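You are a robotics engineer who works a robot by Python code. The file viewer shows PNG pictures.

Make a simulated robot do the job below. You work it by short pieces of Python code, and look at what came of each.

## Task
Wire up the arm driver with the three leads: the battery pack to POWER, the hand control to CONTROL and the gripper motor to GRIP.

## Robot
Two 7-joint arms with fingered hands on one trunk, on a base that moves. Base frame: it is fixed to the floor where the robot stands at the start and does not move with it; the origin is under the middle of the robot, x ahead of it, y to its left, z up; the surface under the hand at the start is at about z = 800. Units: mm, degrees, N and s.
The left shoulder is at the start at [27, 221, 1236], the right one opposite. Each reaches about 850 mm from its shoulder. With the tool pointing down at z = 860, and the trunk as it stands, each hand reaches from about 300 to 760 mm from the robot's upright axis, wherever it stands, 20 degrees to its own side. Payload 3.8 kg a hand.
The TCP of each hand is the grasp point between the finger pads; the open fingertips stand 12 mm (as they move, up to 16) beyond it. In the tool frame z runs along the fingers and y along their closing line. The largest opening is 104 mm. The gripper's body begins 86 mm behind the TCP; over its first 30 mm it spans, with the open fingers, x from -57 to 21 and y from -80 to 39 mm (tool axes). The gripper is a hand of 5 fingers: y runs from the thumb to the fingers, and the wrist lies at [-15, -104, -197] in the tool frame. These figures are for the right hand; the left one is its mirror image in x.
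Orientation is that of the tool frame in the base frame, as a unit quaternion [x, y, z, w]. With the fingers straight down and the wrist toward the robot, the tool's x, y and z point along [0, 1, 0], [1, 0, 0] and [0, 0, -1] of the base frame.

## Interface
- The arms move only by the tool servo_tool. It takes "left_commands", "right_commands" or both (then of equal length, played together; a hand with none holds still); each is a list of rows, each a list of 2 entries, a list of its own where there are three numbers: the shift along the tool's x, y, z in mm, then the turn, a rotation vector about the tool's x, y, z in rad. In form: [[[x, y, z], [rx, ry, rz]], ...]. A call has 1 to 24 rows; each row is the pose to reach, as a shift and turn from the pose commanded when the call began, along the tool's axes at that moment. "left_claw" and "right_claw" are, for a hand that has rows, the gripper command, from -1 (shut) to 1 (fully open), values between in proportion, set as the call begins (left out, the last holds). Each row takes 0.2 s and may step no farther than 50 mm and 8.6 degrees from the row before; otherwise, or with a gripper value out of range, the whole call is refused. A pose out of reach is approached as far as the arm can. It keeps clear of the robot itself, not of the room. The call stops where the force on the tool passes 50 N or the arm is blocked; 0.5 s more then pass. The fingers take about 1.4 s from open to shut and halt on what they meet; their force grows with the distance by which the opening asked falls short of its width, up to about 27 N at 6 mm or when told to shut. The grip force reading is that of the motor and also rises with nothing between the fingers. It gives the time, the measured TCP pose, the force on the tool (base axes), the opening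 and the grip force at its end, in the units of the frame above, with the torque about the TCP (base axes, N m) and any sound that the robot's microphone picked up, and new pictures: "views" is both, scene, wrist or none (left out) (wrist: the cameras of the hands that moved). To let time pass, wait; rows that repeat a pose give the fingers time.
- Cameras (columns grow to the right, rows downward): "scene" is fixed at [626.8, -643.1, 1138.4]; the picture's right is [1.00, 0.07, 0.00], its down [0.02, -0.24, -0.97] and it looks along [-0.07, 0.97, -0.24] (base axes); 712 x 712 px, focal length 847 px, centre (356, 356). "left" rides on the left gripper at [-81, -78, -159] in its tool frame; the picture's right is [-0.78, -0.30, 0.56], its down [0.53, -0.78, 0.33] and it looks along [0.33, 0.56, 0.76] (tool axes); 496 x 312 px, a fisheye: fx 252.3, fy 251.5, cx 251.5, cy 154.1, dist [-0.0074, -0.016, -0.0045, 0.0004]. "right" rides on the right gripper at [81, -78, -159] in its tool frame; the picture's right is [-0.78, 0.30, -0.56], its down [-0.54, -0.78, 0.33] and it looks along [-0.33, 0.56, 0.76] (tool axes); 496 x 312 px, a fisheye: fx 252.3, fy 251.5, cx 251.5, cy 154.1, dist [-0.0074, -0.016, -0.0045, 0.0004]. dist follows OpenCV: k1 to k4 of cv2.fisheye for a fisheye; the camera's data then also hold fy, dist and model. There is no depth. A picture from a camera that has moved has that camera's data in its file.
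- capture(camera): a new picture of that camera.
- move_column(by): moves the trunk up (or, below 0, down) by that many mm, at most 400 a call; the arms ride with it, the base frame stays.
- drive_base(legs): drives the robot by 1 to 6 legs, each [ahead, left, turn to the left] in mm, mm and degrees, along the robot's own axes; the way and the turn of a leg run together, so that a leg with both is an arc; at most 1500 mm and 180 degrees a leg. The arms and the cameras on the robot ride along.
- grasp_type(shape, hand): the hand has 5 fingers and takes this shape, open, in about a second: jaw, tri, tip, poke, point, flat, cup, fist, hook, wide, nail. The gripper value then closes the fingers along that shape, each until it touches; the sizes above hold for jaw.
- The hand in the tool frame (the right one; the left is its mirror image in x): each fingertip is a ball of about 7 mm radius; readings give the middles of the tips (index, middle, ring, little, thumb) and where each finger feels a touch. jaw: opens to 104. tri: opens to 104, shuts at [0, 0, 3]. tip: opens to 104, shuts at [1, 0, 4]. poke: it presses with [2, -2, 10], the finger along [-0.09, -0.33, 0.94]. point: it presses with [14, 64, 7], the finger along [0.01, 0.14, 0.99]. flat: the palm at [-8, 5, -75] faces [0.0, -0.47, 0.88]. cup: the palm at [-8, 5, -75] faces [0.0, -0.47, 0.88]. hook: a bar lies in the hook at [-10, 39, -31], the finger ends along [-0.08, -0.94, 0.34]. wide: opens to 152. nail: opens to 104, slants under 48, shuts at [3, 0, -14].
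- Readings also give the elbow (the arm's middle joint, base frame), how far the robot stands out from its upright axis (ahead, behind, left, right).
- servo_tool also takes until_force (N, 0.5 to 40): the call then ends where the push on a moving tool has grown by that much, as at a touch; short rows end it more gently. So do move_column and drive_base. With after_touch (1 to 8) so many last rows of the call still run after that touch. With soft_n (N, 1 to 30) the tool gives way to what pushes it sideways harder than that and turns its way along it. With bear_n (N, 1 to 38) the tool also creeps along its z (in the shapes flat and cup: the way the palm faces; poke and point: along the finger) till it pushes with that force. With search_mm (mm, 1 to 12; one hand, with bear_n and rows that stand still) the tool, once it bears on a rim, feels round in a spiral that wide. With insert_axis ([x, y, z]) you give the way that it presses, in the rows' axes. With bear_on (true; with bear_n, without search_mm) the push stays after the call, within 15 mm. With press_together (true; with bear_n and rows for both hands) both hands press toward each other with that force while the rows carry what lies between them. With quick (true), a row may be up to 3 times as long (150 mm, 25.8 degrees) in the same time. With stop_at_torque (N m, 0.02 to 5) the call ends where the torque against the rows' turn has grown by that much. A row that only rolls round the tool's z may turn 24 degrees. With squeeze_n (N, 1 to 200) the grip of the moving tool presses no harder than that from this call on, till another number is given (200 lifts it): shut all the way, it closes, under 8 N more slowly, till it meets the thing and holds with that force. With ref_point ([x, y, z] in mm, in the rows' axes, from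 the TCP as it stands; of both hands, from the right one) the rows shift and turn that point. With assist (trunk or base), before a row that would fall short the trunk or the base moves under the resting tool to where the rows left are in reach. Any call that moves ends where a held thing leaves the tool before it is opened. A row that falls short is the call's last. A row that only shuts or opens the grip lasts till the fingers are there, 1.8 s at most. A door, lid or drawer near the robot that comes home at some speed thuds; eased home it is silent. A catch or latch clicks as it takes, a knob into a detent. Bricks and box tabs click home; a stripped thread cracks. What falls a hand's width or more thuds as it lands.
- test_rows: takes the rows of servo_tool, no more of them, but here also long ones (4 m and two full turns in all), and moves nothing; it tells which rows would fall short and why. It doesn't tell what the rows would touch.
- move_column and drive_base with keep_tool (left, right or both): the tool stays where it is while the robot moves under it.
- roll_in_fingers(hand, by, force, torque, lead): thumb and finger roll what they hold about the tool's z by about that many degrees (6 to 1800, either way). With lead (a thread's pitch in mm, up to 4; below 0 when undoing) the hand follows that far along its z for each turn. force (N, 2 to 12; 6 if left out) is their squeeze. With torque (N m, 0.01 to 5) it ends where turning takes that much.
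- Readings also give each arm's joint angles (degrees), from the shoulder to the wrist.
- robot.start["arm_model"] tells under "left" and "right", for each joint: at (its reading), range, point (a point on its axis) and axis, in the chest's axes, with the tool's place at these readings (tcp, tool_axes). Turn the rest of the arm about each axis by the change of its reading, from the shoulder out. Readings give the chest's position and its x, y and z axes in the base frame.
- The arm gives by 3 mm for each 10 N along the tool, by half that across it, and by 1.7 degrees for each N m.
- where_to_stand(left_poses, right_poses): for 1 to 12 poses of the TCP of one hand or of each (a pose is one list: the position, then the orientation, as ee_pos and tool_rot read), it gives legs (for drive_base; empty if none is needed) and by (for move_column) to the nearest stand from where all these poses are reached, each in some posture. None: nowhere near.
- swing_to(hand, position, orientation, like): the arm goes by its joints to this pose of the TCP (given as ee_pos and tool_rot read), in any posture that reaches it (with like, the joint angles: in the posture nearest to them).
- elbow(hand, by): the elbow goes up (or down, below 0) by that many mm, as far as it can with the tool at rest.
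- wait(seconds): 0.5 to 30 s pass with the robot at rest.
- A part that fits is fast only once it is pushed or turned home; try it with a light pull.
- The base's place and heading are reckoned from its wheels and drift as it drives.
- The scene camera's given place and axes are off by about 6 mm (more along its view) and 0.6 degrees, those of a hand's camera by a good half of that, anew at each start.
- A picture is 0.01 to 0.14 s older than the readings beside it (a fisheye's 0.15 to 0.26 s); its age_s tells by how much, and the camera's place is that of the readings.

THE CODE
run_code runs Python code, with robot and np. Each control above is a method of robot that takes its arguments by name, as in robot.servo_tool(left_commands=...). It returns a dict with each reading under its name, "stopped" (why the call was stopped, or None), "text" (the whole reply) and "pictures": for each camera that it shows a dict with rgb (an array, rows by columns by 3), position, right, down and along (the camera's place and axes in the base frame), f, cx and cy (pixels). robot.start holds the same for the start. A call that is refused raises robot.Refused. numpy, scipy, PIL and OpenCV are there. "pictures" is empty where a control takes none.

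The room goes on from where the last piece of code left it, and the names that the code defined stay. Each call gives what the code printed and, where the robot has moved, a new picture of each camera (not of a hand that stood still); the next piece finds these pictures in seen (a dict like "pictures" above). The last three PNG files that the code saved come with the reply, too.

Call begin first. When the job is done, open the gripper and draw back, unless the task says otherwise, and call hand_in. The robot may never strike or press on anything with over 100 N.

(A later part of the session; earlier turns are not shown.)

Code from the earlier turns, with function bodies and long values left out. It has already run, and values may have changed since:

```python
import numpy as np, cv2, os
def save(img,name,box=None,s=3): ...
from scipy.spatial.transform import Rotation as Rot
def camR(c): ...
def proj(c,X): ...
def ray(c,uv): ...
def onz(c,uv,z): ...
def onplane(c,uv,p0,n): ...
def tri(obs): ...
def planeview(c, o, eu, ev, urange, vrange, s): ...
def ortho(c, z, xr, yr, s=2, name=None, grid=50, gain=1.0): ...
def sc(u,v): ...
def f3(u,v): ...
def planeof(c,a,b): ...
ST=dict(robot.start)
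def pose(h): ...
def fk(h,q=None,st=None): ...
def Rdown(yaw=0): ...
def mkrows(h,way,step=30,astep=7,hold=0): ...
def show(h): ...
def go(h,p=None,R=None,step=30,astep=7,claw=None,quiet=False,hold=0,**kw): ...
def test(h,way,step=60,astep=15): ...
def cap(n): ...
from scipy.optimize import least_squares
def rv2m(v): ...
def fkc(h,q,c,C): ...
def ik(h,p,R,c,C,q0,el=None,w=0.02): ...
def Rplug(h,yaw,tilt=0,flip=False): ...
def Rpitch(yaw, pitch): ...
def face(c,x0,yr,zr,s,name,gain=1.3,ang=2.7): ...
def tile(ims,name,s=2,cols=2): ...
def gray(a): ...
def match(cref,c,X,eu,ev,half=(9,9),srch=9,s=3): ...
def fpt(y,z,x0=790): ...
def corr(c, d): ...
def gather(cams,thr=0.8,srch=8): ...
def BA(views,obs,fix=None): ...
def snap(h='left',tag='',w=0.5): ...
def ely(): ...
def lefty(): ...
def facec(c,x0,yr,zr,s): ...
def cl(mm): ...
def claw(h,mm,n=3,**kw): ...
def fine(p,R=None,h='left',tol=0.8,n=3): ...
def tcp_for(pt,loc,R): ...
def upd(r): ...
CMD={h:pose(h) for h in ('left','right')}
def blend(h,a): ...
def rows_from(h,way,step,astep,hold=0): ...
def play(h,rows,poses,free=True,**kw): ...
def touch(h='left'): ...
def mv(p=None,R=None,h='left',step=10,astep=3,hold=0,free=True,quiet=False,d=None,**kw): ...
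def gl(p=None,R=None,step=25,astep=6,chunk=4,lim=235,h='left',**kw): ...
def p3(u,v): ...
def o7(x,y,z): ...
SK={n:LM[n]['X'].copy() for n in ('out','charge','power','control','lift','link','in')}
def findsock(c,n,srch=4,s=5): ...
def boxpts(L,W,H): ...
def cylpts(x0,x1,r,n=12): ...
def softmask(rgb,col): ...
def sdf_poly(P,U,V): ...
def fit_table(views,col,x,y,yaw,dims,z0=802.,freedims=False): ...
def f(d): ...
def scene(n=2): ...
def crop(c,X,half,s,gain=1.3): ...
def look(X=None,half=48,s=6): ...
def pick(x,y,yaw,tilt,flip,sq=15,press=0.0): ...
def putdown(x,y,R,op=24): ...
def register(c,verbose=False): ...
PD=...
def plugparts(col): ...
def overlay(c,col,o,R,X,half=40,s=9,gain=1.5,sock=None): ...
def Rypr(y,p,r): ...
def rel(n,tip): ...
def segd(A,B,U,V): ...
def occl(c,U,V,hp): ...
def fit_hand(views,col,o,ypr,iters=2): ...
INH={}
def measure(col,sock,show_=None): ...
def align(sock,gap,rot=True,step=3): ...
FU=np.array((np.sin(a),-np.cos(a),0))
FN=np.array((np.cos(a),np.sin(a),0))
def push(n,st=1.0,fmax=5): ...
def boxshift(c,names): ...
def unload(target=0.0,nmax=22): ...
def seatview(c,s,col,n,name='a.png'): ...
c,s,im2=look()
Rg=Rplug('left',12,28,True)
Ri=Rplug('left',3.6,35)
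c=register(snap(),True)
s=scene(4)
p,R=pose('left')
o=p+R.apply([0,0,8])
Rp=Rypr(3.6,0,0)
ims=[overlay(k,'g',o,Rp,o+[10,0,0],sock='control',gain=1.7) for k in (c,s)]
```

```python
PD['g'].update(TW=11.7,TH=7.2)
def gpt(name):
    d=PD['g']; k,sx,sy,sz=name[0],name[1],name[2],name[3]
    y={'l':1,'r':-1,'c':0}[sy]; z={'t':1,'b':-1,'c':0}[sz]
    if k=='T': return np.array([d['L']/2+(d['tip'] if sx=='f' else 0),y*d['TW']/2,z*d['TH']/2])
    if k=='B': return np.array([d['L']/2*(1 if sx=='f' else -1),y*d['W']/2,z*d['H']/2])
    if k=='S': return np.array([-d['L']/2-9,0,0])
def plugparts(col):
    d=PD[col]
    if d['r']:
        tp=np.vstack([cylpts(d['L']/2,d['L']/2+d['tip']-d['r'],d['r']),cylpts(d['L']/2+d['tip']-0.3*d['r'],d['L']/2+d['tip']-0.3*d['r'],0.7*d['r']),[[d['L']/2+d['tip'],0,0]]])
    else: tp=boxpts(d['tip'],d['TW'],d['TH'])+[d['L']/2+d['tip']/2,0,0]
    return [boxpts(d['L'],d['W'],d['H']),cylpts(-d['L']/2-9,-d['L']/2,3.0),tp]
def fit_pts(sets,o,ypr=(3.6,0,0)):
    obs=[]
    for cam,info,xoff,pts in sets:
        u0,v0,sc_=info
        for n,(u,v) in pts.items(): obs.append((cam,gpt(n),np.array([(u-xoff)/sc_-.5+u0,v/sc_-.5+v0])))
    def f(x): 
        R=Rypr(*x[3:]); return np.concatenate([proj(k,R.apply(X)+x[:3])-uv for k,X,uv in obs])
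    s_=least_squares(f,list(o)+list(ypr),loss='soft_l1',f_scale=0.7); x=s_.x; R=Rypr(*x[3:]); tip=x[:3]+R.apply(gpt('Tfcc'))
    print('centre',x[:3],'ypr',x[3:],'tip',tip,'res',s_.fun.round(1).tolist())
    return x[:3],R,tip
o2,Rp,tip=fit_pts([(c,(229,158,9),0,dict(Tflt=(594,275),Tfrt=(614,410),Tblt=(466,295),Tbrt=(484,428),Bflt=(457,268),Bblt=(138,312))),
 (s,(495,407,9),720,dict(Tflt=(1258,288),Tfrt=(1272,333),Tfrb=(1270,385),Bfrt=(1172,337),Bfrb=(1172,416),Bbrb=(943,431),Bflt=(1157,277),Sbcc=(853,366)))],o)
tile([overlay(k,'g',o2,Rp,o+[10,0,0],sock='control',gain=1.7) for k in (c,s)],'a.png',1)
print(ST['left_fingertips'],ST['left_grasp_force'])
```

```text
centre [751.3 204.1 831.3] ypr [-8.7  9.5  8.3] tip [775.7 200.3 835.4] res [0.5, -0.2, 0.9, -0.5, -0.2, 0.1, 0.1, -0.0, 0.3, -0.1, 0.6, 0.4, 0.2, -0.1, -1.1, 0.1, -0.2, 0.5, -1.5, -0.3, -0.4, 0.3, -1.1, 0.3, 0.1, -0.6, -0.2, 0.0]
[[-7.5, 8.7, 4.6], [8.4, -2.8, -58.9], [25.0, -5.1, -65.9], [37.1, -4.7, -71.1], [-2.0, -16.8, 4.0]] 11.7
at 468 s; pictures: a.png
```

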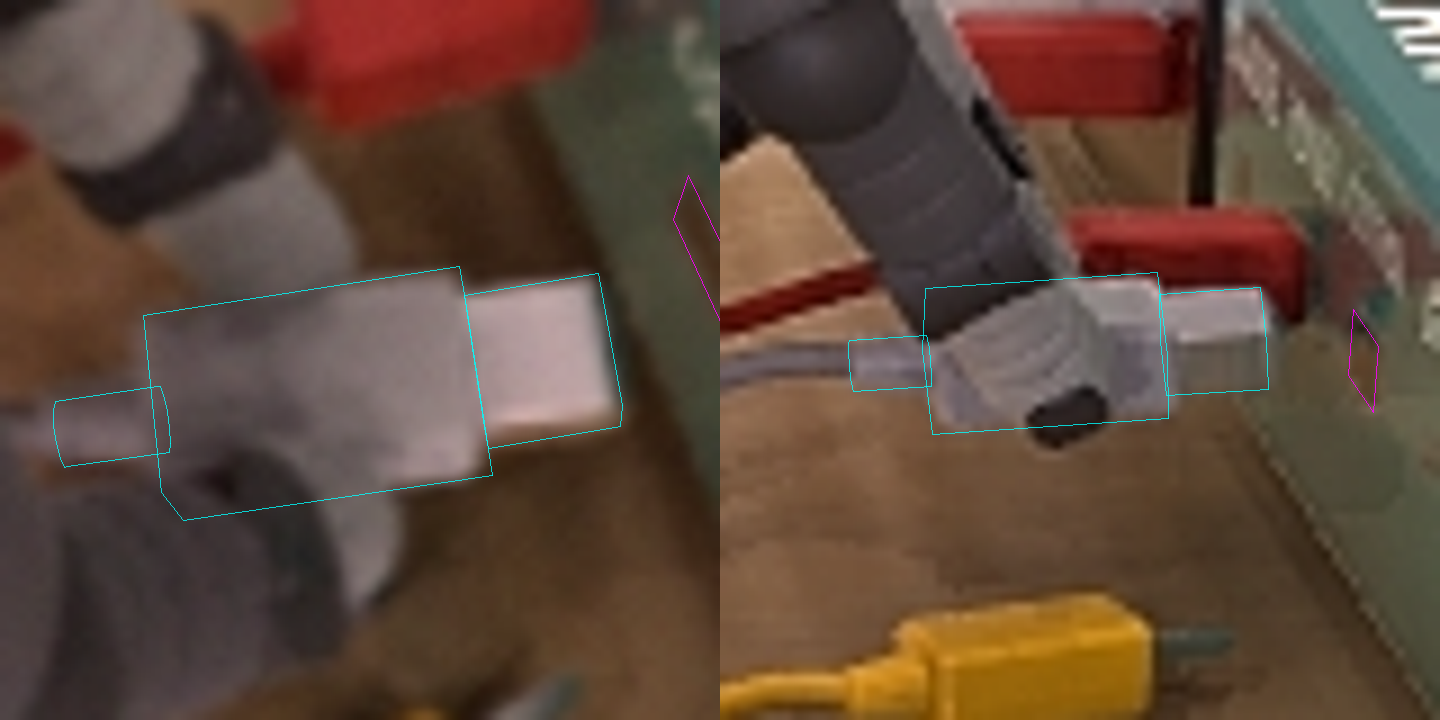

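```python
mv(d=-FN*15+FU*1,step=5,left_claw=-1,squeeze_n=8,hold=3); print(ST['left_fingertips'],ST['left_grasp_force'])
Rg=Rot.from_euler('z',10,degrees=True)*CMD['left'][1]
mv((718,205,823),Rg,step=4,astep=2,hold=1)
r=mv((718,205,810),Rg,step=0.8,until_force=1.0)
claw('left',15); claw('left',27)
mv(d=(0,0,2),hold=1)
mv(d=(0,-8,24),step=5,hold=1)
c=snap(); s=scene()
ortho(c,811,(680,770),(160,250),8,'b.png',grid=10,gain=1.3)
tile([crop(c,(725,205,806),48,8),crop(s,(725,205,806),48,8)],'c.png',1)
```

```text
mv -> [728.8 207.  835. ] err [ 1.1  2.1 -1. ] 0.3 F [ 0.4 -0.2  0.2] el 135.1 op 4.7 touch [[-1.8, 5.6, 5.0], None, None, None, [-0.6, -9.8, 4.2]]
[[-1.1, 9.9, 5.4], [8.6, -3.3, -55.2], [24.4, -6.6, -62.6], [36.2, -5.7, -67.6], [-0.4, -16.6, 4.2]] 3.2
mv -> [717.8 205.6 824.3] err [-0.2  0.6  1.3] 0.2 F [-0.2  0.1 -0.3] el 116.7 op 4.8 touch [[-0.9, 5.9, 5.0], None, None, None, [-0.2, -10.0, 4.2]]
STOPPED: stopped in row 13 (left hand): the force on the tool changed by as much as was asked; the commanded pose now lies on the row's line, as far along as the tool got
mv -> [716.6 205.5 814.2] err [-1.4  0.5  4.2] 0.1 F [-0.3 -0.6  1.5] el 115.7 op 4.8 touch [[-1.3, 5.2, 4.5], None, None, None, [1.3, -10.5, 4.3]]
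claw 15 open 13.8 gf 0.1 tips [[-0.2, 15.3, 4.6], [8.6, -3.3, -55.2], [24.4, -6.6, -62.6], [36.2, -5.7, -67.6], [0.4, -22.3, 4.3]] [('left_touch', [None, None, None, None, [5.6, -23.1, 11.9]])]
claw 27 open 27.1 gf 0.1 tips [[-0.2, 19.9, 3.4], [9.1, -3.5, -47.7], [25.7, -6.3, -55.7], [35.9, -7.7, -62.5], [-0.3, -21.8, 3.1]] []
mv -> [717.3 206.3 815.9] err [ 0.7  0.8 -0.3] 0.1 F [ 0.1 -0.4  0. ] el 117.5 op 26.4 touch None
mv -> [718.1 197.7 840. ] err [ 1.4  0.  -0.1] 0.1 F [-0.1 -0.4 -0.3] el 114.3 op 25.3 touch None
at 480 s; pictures: scene, left, b.png, c.png
```

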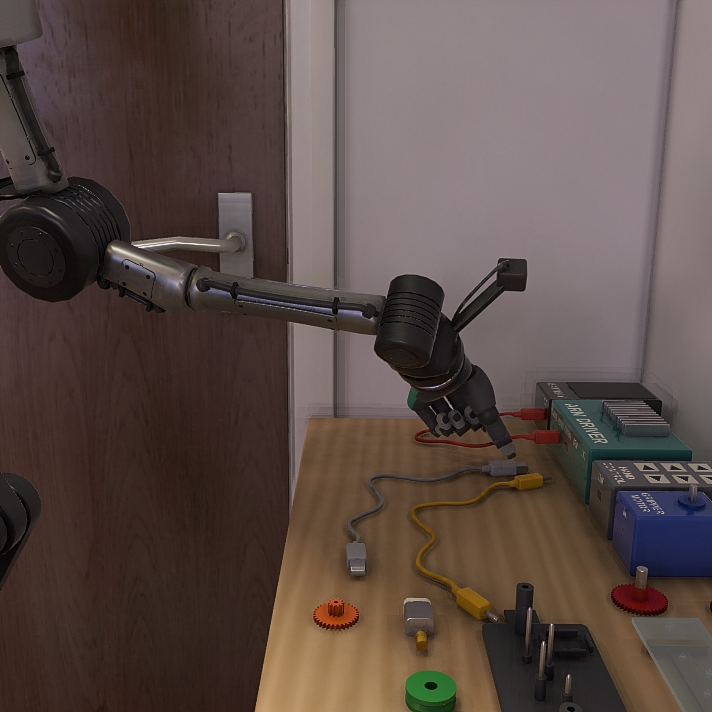

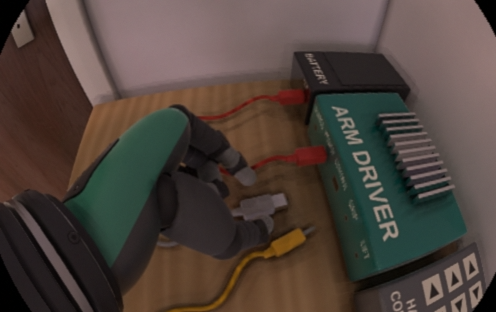

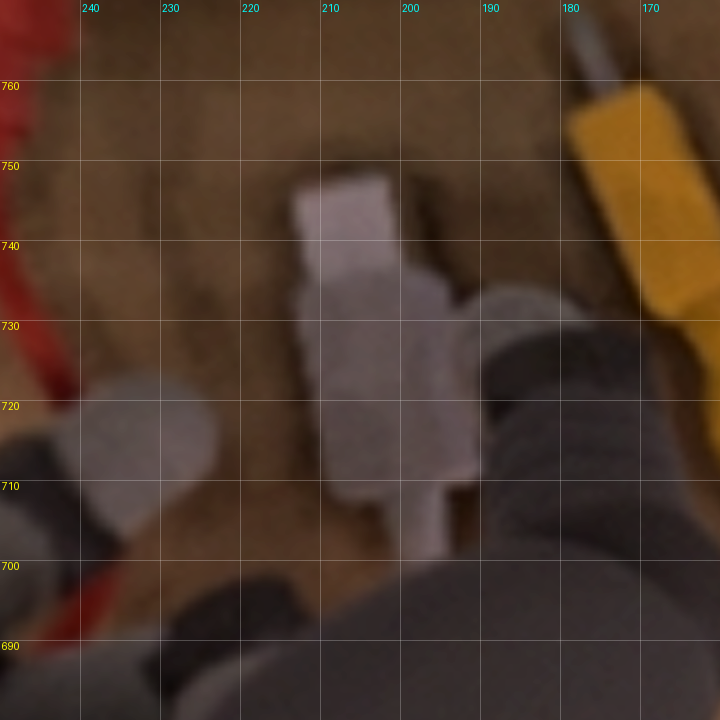

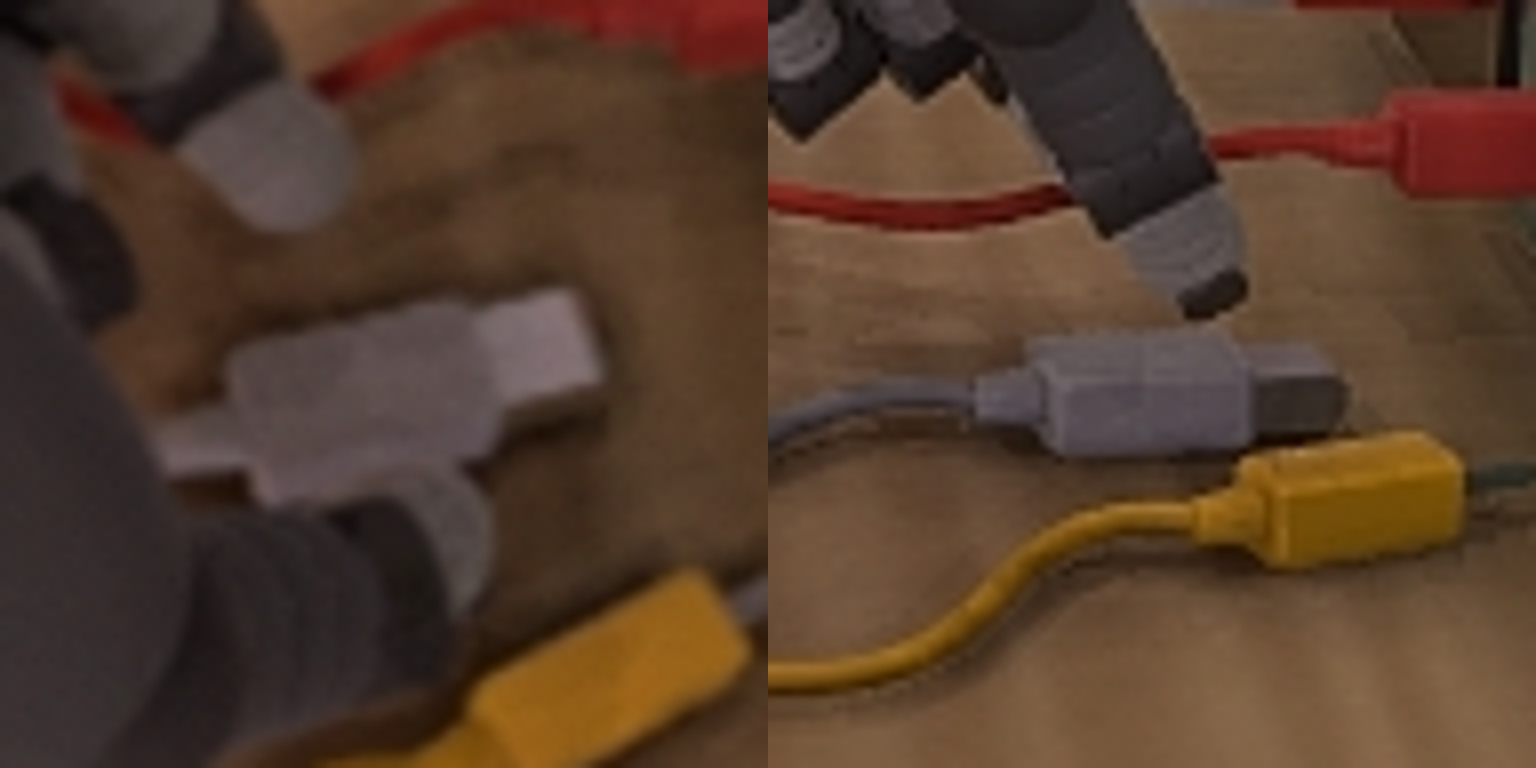

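```python
pick(721,203,9.4,35,False,sq=15)
mv(d=(0,0,22),step=5)
Ri=Rplug('left',3.6,35)
gl(tcp_for(SK['control']-FN*36,[0,0,8],Ri),Ri,step=8,astep=3,chunk=6,lim=215)
mv(hold=2)
c=register(snap(),True); s=scene(4); p,R=pose('left'); print(ST['left_fingertips'],ST['left_grasp_force'])
o=p+R.apply([0,0,8]); Rp=Rypr(3.6,0,0)
ims=[overlay(k,'g',o,Rp,o+[10,0,0],sock='control',gain=1.7) for k in (c,s)]; tile(ims,'a.png',1); print(o,[i.info for i in ims])
tile([crop(k,o+[10,0,0],40,9,1.7) for k in (c,s)],'b.png',1)
```

```text
mv -> [720.9 202.1 825.1] err [ 1.4 -1.2 -1.6] 0.3 F [-0.1 -0.2 -0.5] el 123.3 op 25.3 touch None
mv -> [721.1 202.9 820.5] err [ 1.6 -0.4  0.8] 0.4 F [ 0.  0. -0.] el 122.6 op 25.3 touch None
STOPPED: stopped in row 10 (left hand): the force on the tool changed by as much as was asked; the commanded pose now lies on the row's line, as far along as the tool got
mv -> [720.5 202.4 811.8] err [ 1.  -0.9  4.1] 0.4 F [0.5 0.  0.5] el 122.6 op 29.4 touch [None, None, None, None, [6.4, -23.2, 10.9]]
tips [[718.6, 222.7, 809.6], [725.9, 181.2, 809.5]]
claw None open 10.0 gf 15.0 tips [[-3.5, 13.2, 4.2], [9.1, -4.1, -54.8], [25.3, -5.9, -61.7], [35.8, -7.4, -67.8], [-0.5, -12.2, 3.1]] [('left_touch', [[-1.9, 9.1, 4.3], None, None, None, [0.4, -7.1, 3.8]])]
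mv -> [720.7 203.3 835.8] err [0.2 0.9 2. ] 0.4 F [-0.7  0.4 -1. ] el 126.7 op 9.9 touch [[-0.4, 9.2, 3.3], None, None, None, [1.4, -7.2, 2.9]]
left p [748.6 208.1 836.4] elb [ 312.3  130.1 1058.7] q [  8.   17.8 -12.3  78.5 -29.2 -65.9 127.4] F [ 0.9  0.1 -0.6] open 9.9 gf 14.8
   err [-0.1  1.   0.2] 0.21 leftmost 247 touch [[-0.2, 9.1, 3.5], None, None, None, [0.9, -7.1, 2.9]]
mv -> [748.4 207.9 836.3] err [-0.2  0.6  0. ] 0.2 F [-0.4  0.1 -0.1] el 130.1 op 9.9 touch [[-0.3, 9.4, 3.7], None, None, None, [1.6, -6.7, 2.3]]
reg ['b1', 'b2', 'b3', 'b4', 'b5', 'arm', 'dri', 'ver', 'batt'] [-0.5 -0.3  0.5] res 0.125
[[0.1, 12.5, 4.2], [9.5, -2.4, -59.1], [25.2, -4.9, -66.6], [37.2, -6.7, -71.5], [1.0, -12.0, 3.5]] 15.6
[753.  208.2 829.7] [{'o': (230, 157, 9)}, {'o': (501, 406, 9)}]
at 491 s; pictures: scene, left, a.png, b.png
```

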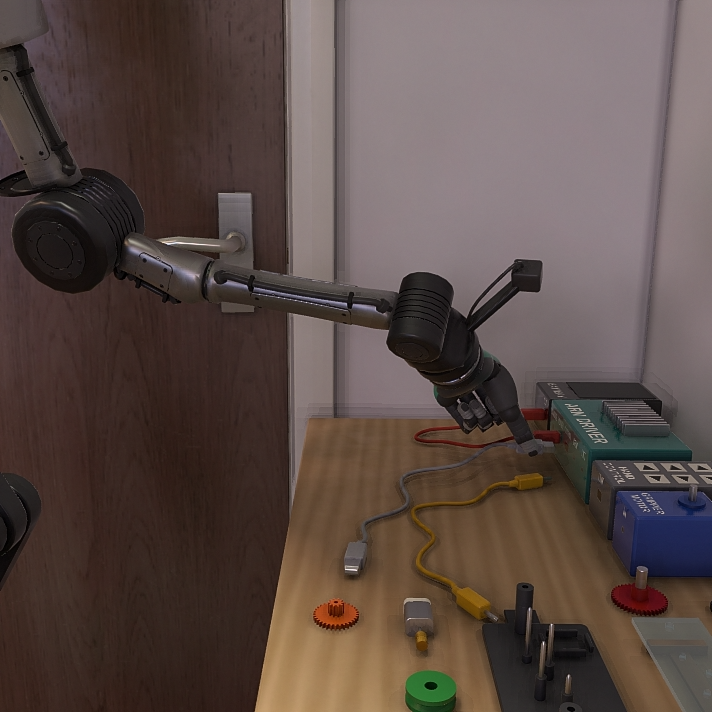

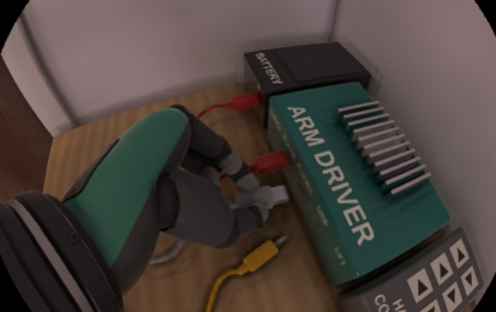

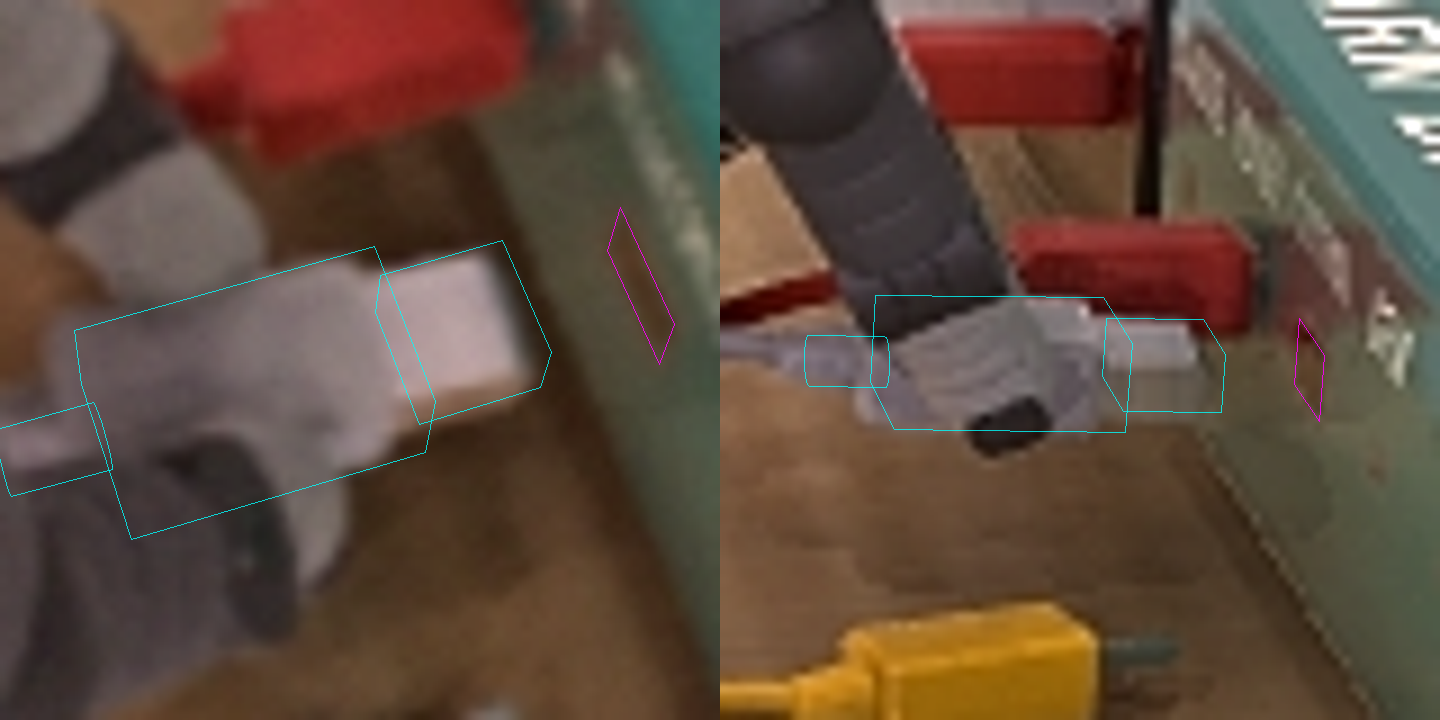

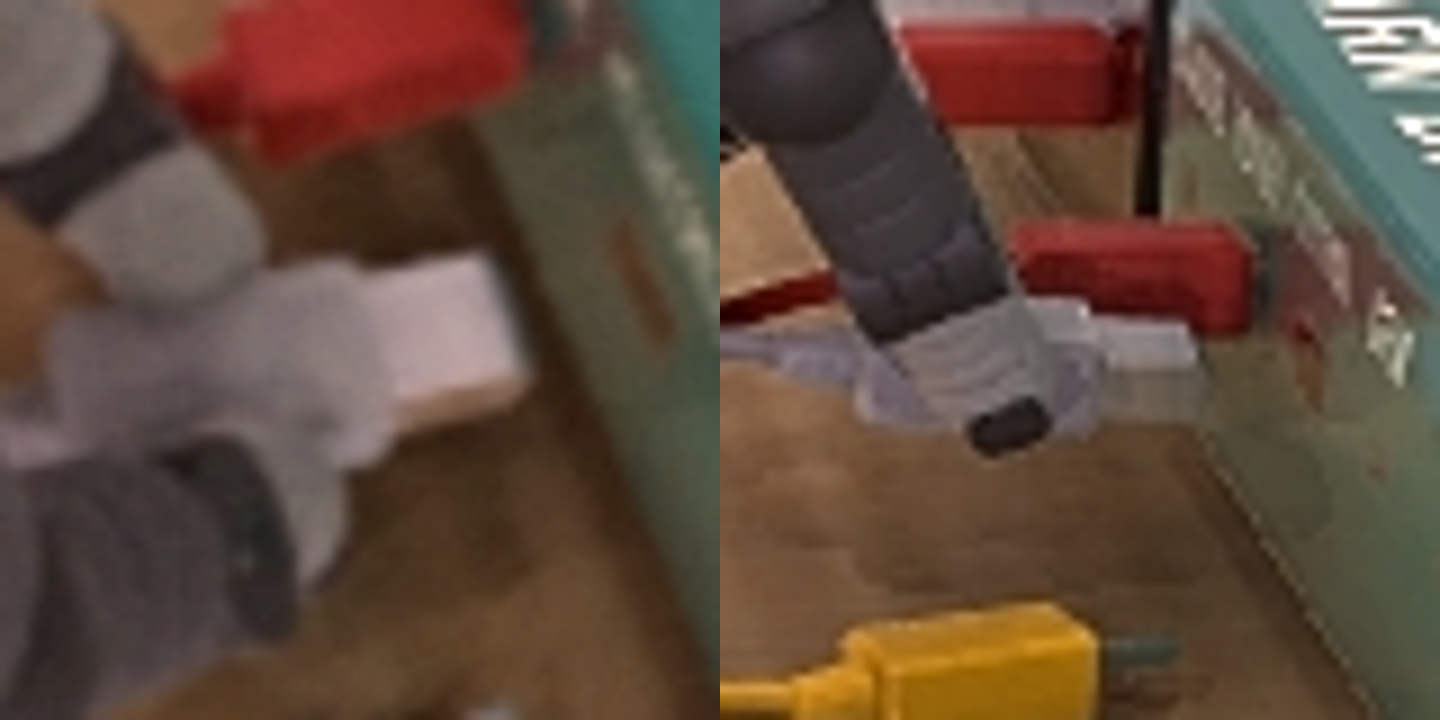

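```python
o2,Rp,tip=fit_pts([(c,(230,157,9),0,dict(Tflt=(490,252),Tfrt=(525,372),Tbrt=(395,403),Tblt=(362,272),Bflt=(350,257),Bblt=(47,322),Tfrb=(520,402))),
 (s,(501,406,9),720,dict(Tflt=(1187,322),Tfrt=(1200,368),Tfrb=(1198,418),Bfrt=(1103,358),Bfrb=(1100,436),Bbrb=(862,421),Bflt=(1088,299),Sbcc=(782,353)))],o)
print(rel('control',tip))
ims=[overlay(k,'g',o2,Rp,o+[10,0,0],sock='control',gain=1.7) for k in (c,s)]
def setinh(o2,Rp,tip,c):
    p,R=pose('left'); INH.update(o=R.inv().apply(o2-p),R=R.inv()*Rp,tip=tip,Rp=Rp)
    # the plug's pose in the hand camera's own axes, to follow it through registered pictures
    Rc=Rot.from_matrix(camR(c).T); INH['oc']=Rc.inv().apply(o2-c['position']); INH['Rc']=Rc.inv()*Rp
def follow(col,sock):
    c=register(snap()); s=scene(4); Rc=Rot.from_matrix(camR(c).T)
    o2=c['position']+Rc.apply(INH['oc']); Rp=Rc*INH['Rc']; tip=o2+Rp.apply([PD[col]['L']/2+PD[col]['tip'],0,0])
    INH.update(tip=tip,Rp=Rp,o_w=o2); print('   follow: rel',rel(sock,tip),'ypr',Rp.as_euler('ZYX',degrees=True)*[1,-1,1],'gf',ST['left_grasp_force'],ST['left_fingertips'][0])
    ims=[overlay(k,col,o2,Rp,o2+[10,0,0],sock=sock,gain=1.7) for k in (c,s)]; print([i.info['o'] for i in ims])
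    return c,s,ims
def align3(sock,gap,step=3):
    tip,Rp=INH['tip'],INH['Rp']; dR=Rypr(3.6,0,0)*Rp.inv(); pc,Rc=CMD['left']
    return mv(SK[sock]-FN*gap+dR.apply(pc-tip),dR*Rc,step=step,astep=2,hold=2,free=False)
setinh(o2,Rp,tip,c)
tile(ims,'b.png',1)
```

```text
centre [750.5 209.2 829.5] ypr [ 0.1 -0.6  4.8] tip [775.5 209.2 829.2] res [-0.7, 0.2, -0.2, 0.2, 0.0, 0.1, -0.4, 1.1, 0.5, -0.4, 0.2, -0.4, -1.0, -0.0, 0.1, -0.0, 0.3, -0.5, -0.1, 0.2, 0.5, -0.7, -0.1, 0.2, 0.4, 0.7, 0.0, -0.3, 0.4, 0.0]
[-13.7   0.4  -0.4]
at 491 s; pictures: b.png
```

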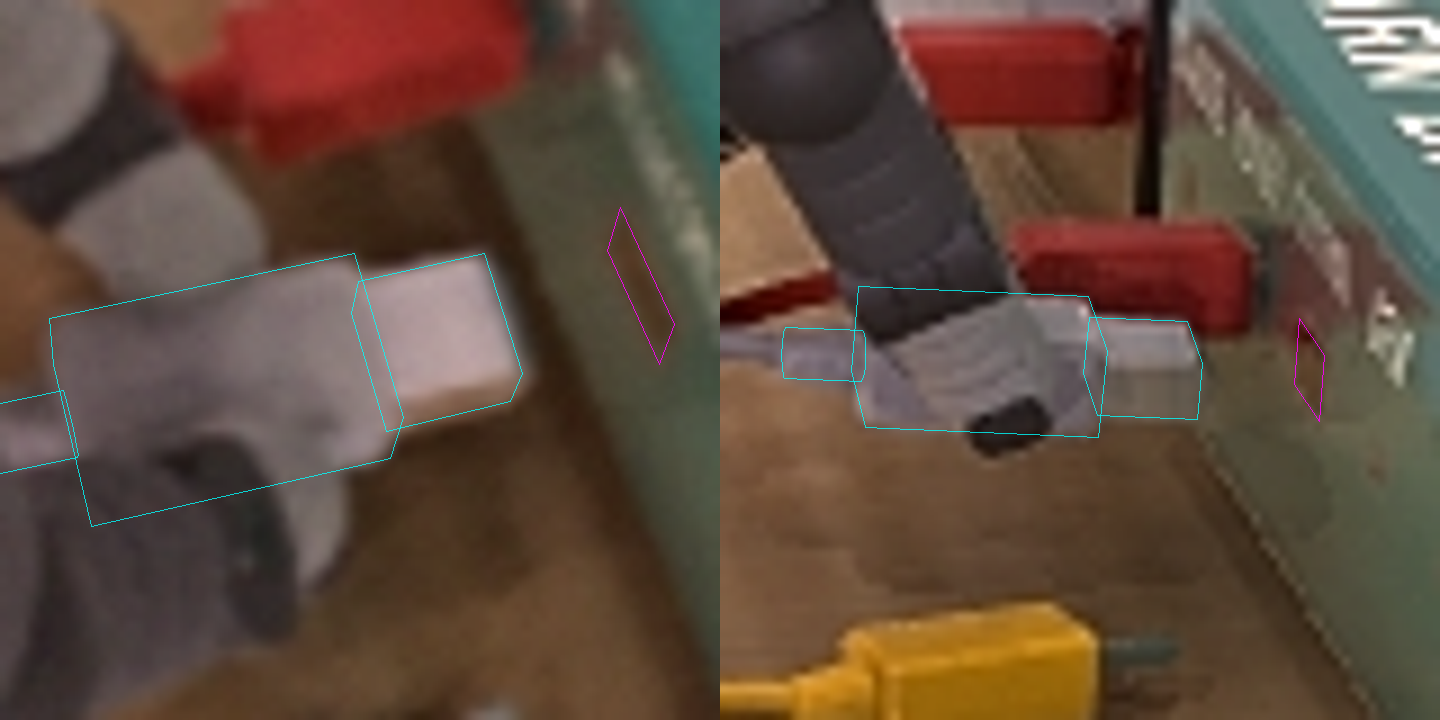

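```python
align3('control',7); c,s,ims=follow('g','control')
align3('control',3); c,s,ims=follow('g','control')
tile(ims,'a.png',1); tile([crop(k,INH['o_w']+[10,0,0],40,9,1.7) for k in (c,s)],'b.png',1)
```

```text
mv -> [755.2 207.9 836.4] err [-0.1  1.5 -0.1] 0.2 F [-0.1 -0.2 -0.6] el 125.2 op 9.9 touch [[0.1, 9.1, 4.9], None, None, None, [1.5, -7.0, 3.8]]
   follow: rel [-7.3  0.4  0.3] ypr [ 3.7 -0.2  0.1] gf 14.8 [0.1, 12.5, 4.2]
[(227, 158, 9), (505, 406, 9)]
mv -> [760.1 206.7 837. ] err [0.5 0.4 0.8] 0.3 F [0.1 0.1 0.2] el 122.3 op 9.9 touch [[0.4, 8.8, 3.8], None, None, None, [0.8, -7.5, 2.7]]
   follow: rel [-2.6 -0.3  0.1] ypr [ 3.7 -0.2  0.1] gf 15.2 [0.1, 12.5, 4.2]
[(227, 158, 9), (510, 407, 9)]
at 494 s; pictures: scene, left, a.png, b.png
```

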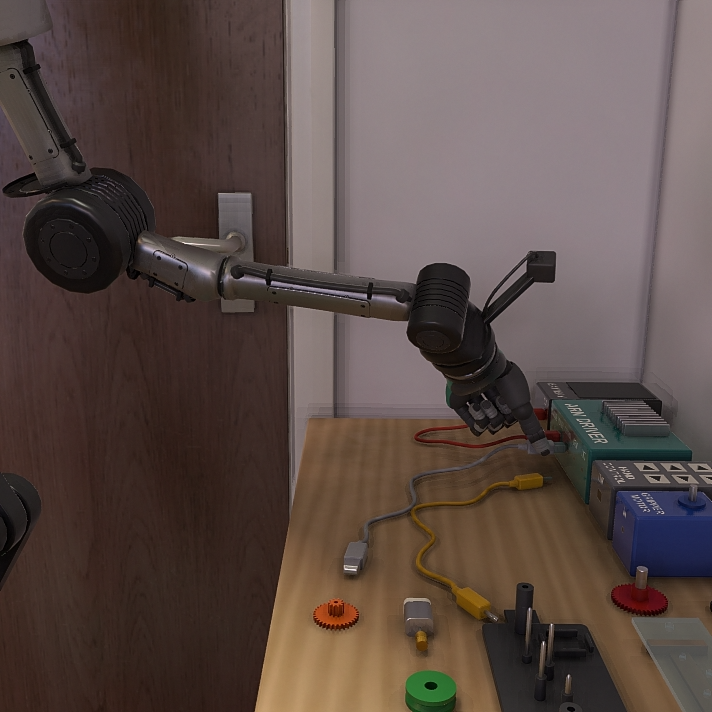

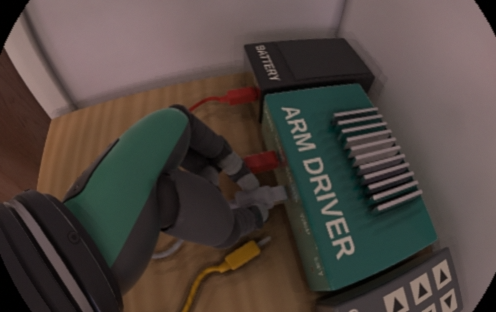

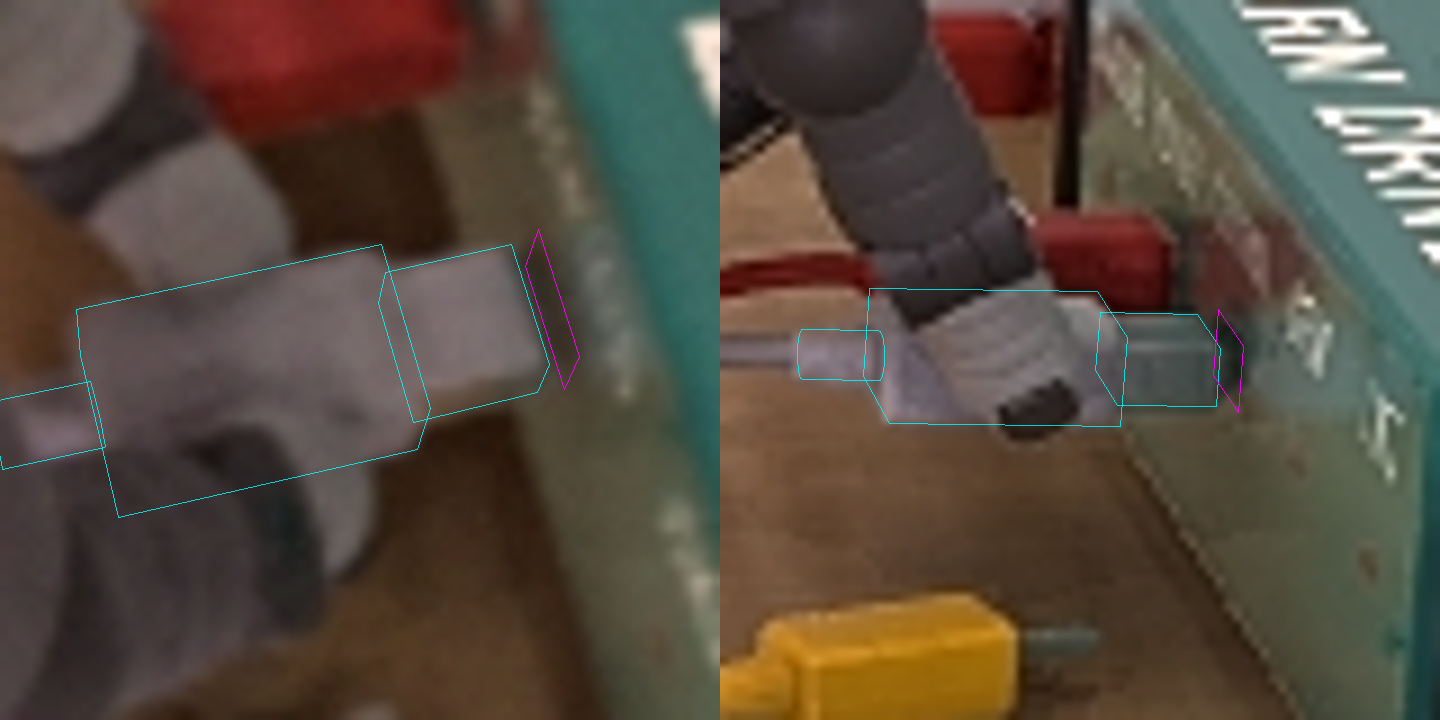

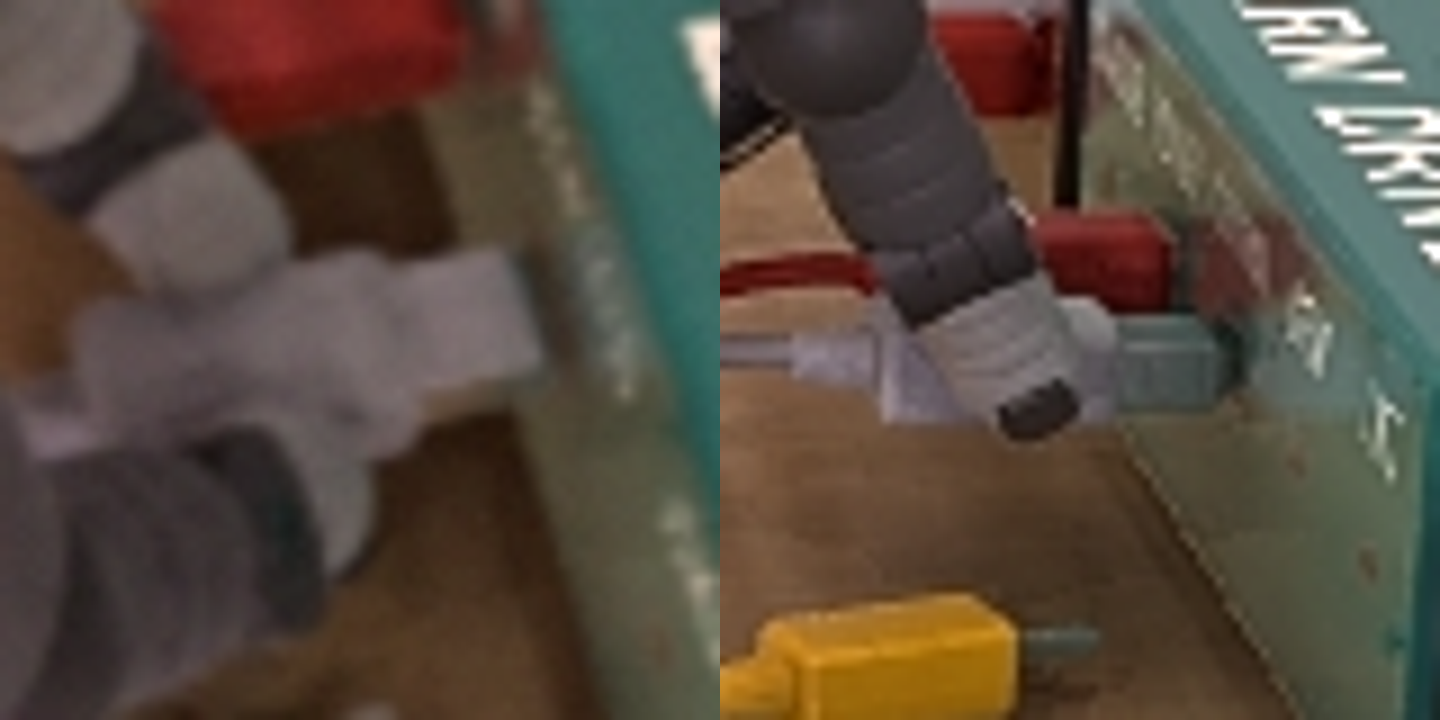

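```python
push(9,1.0,5)
c,s,ims=follow('g','control')
tile(ims,'a.png',1)
```

```text
+1.0 pos [760.9 206.2 836.7] F(along,left,up) [ 0.3  0.1 -0.5] op 9.9 gf 14.7 [[0.2, 8.7, 3.7], None, None, None, [1.4, -7.3, 3.2]]
 +2.0 pos [762.2 207.9 836.3] F(along,left,up) [ 0.2 -0.1 -0.1] op 9.9 gf 15.1 [[0.0, 9.4, 4.2], None, None, None, [1.2, -6.3, 3.2]]
 +3.0 pos [762.8 207.2 836.1] F(along,left,up) [ 0.  -0.  -0.2] op 9.9 gf 15.3 [[-0.3, 9.7, 3.7], None, None, None, [0.9, -7.9, 3.0]]
 +4.0 pos [763.6 207.8 838. ] F(along,left,up) [-1.2  0.3  0.2] op 9.9 gf 15.1 [[0.1, 9.6, 3.7], None, None, None, [1.1, -6.7, 3.1]]
 +5.0 pos [764.2 207.6 838. ] F(along,left,up) [-2.5  0.2  0. ] op 9.9 gf 14.8 [[0.2, 8.6, 3.7], None, None, None, [0.7, -7.4, 3.4]]
 +6.0 pos [765.6 207.9 837.2] F(along,left,up) [-2.9  0.9  0.3] op 10.0 gf 15.0 [[-0.2, 8.8, 5.0], None, None, None, [1.0, -7.3, 2.3]]
 +7.0 pos [765.5 207.8 837.1] F(along,left,up) [-3.1  0.5  0.3] op 9.9 gf 14.7 [[-0.8, 9.6, 4.3], None, None, None, [1.5, -6.4, 2.4]]
 +8.0 pos [765.5 207.9 836.8] F(along,left,up) [-4.2  1.7  0.1] op 9.2 gf 15.2 [[-1.8, 9.6, 3.9], None, None, None, [-0.6, -5.6, 3.9]]
 +9.0 pos [766.4 206.4 837.5] F(along,left,up) [-4.4  1.3  0.1] op 9.3 gf 15.2 [[-2.3, 9.5, 4.2], None, None, None, [-1.7, -5.8, 3.7]]
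   follow: rel [ 4.3 -0.4 -0.4] ypr [ 3.6 -0.  -0. ] gf 15.0 [-2.8, 13.9, 3.8]
[(227, 158, 9), (516, 407, 9)]
at 505 s; pictures: scene, left, a.png
```

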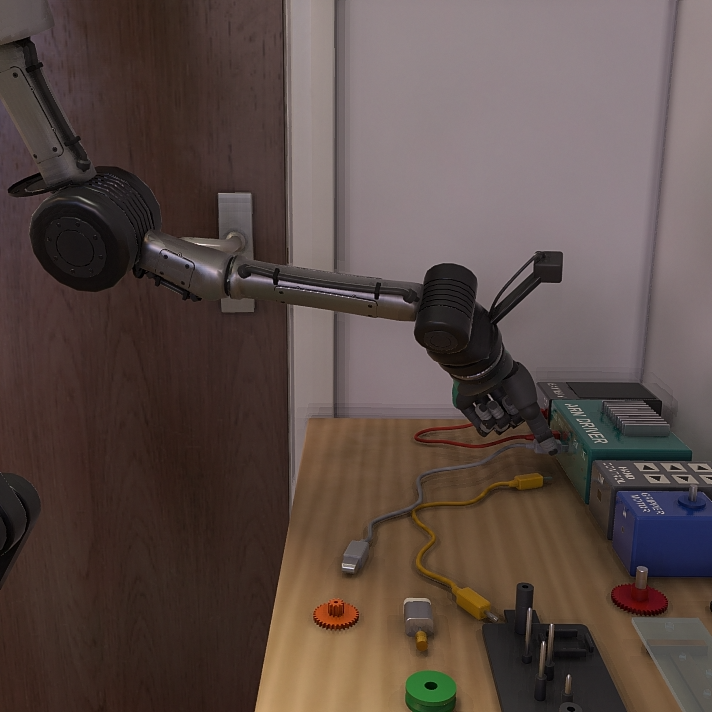

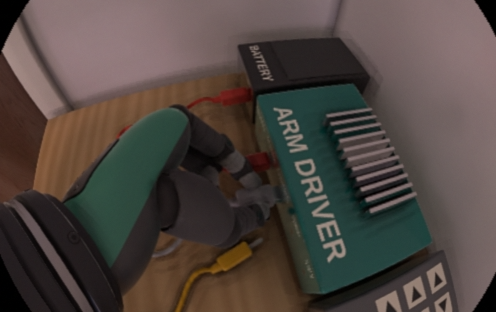

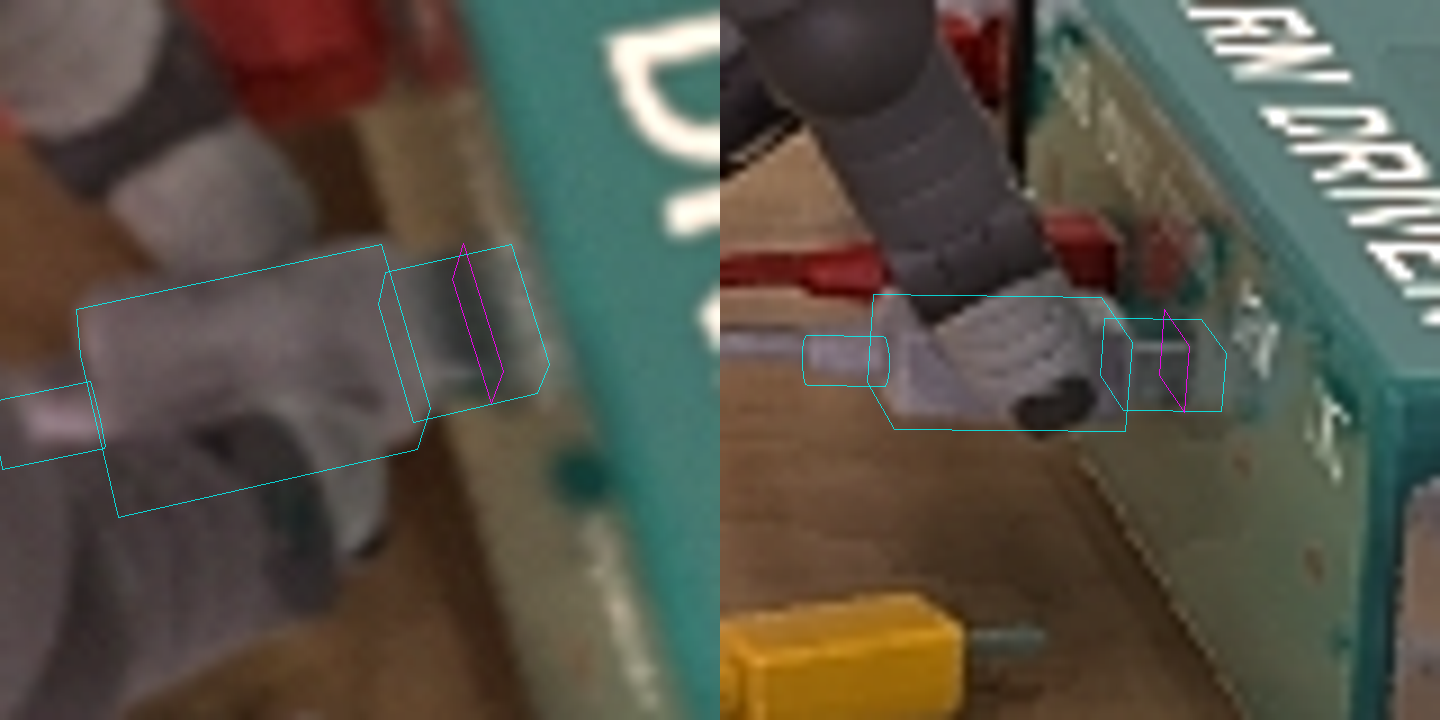

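```python
push(16,1.0,14.5)
c,s,ims=look(SK['control']-FN*10,40,9); seatview(c,s,'g','control')
```

```text
+1.0 pos [766.4 206.5 838.1] F(along,left,up) [-5.2  0.8  0. ] op 9.3 gf 15.4 [[-1.8, 10.0, 4.7], None, None, None, [-1.0, -5.8, 2.5]]
 +2.0 pos [766.2 206.6 838.4] F(along,left,up) [-7.4  1.5 -0.6] op 9.3 gf 15.2 [[-3.9, 10.1, 4.6], None, None, None, [-1.9, -6.5, 3.3]]
 +3.0 pos [768.  208.  836.3] F(along,left,up) [-8.3  1.5  0.4] op 8.7 gf 14.9 [[-2.1, 9.3, 4.5], None, None, None, [-0.9, -5.2, 2.4]]
 +4.0 pos [768.3 207.9 836.1] F(along,left,up) [-9.1  0.5  0.6] op 8.6 gf 15.5 [[-2.1, 8.9, 3.8], None, None, None, [-0.4, -5.8, 3.0]]
 +5.0 pos [768.7 207.2 836.1] F(along,left,up) [-11.4  -0.    1. ] op 8.6 gf 14.8 [[-2.1, 9.9, 3.9], None, None, None, [-0.9, -6.3, 2.7]]
 +6.0 pos [769.2 207.4 836.1] F(along,left,up) [-13.   -0.5   1.7] op 8.6 gf 14.9 [[-0.5, 10.1, 4.6], None, None, None, [-1.8, -5.6, 3.7]]
 +7.0 pos [780.  208.4 844. ] F(along,left,up) [-5.4  2.2  5.3] op 7.1 gf 15.2 [[2.5, 7.8, 9.1], None, None, None, [7.2, -6.8, 8.7]]
 +8.0 pos [780.  208.5 843.9] F(along,left,up) [ 2.5  3.7 11.1] op 7.3 gf 15.1 [[2.6, 8.3, 8.7], None, None, None, [7.9, -7.0, 8.8]]
 +9.0 pos [780.  208.5 843.9] F(along,left,up) [-0.1  3.5 10.7] op 7.3 gf 15.0 [[3.4, 7.6, 8.6], None, None, None, [7.0, -6.9, 9.0]]
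 +10.0 pos [780.1 208.5 843.9] F(along,left,up) [-2.8  3.6 10.6] op 7.3 gf 15.0 [[3.0, 7.6, 9.1], None, None, None, [6.4, -6.7, 9.4]]
 +11.0 pos [780.1 208.5 843.9] F(along,left,up) [-2.4  3.7 10.6] op 7.3 gf 14.7 [[4.2, 8.3, 8.8], None, None, None, [7.2, -6.5, 9.2]]
 +12.0 pos [780.1 208.5 843.9] F(along,left,up) [-4.8  2.8 11.3] op 7.4 gf 15.6 [[2.3, 8.5, 9.0], None, None, None, [7.2, -6.6, 9.2]]
 +13.0 pos [780.2 208.7 843.9] F(along,left,up) [-6.8  2.  11.3] op 7.6 gf 15.2 [[2.7, 8.3, 9.2], None, None, None, [7.4, -7.1, 9.3]]
 +14.0 pos [780.2 208.6 843.9] F(along,left,up) [-6.9  2.7 11.7] op 7.6 gf 14.4 [[3.3, 8.4, 9.1], None, None, None, [7.5, -7.5, 8.9]]
 +15.0 pos [780.5 208.7 843.9] F(along,left,up) [-10.2   2.3  12.6] op 7.6 gf 14.8 [[3.0, 8.7, 9.1], None, None, None, [7.7, -7.4, 7.7]]
at 522 s; pictures: scene, left, a.png
```

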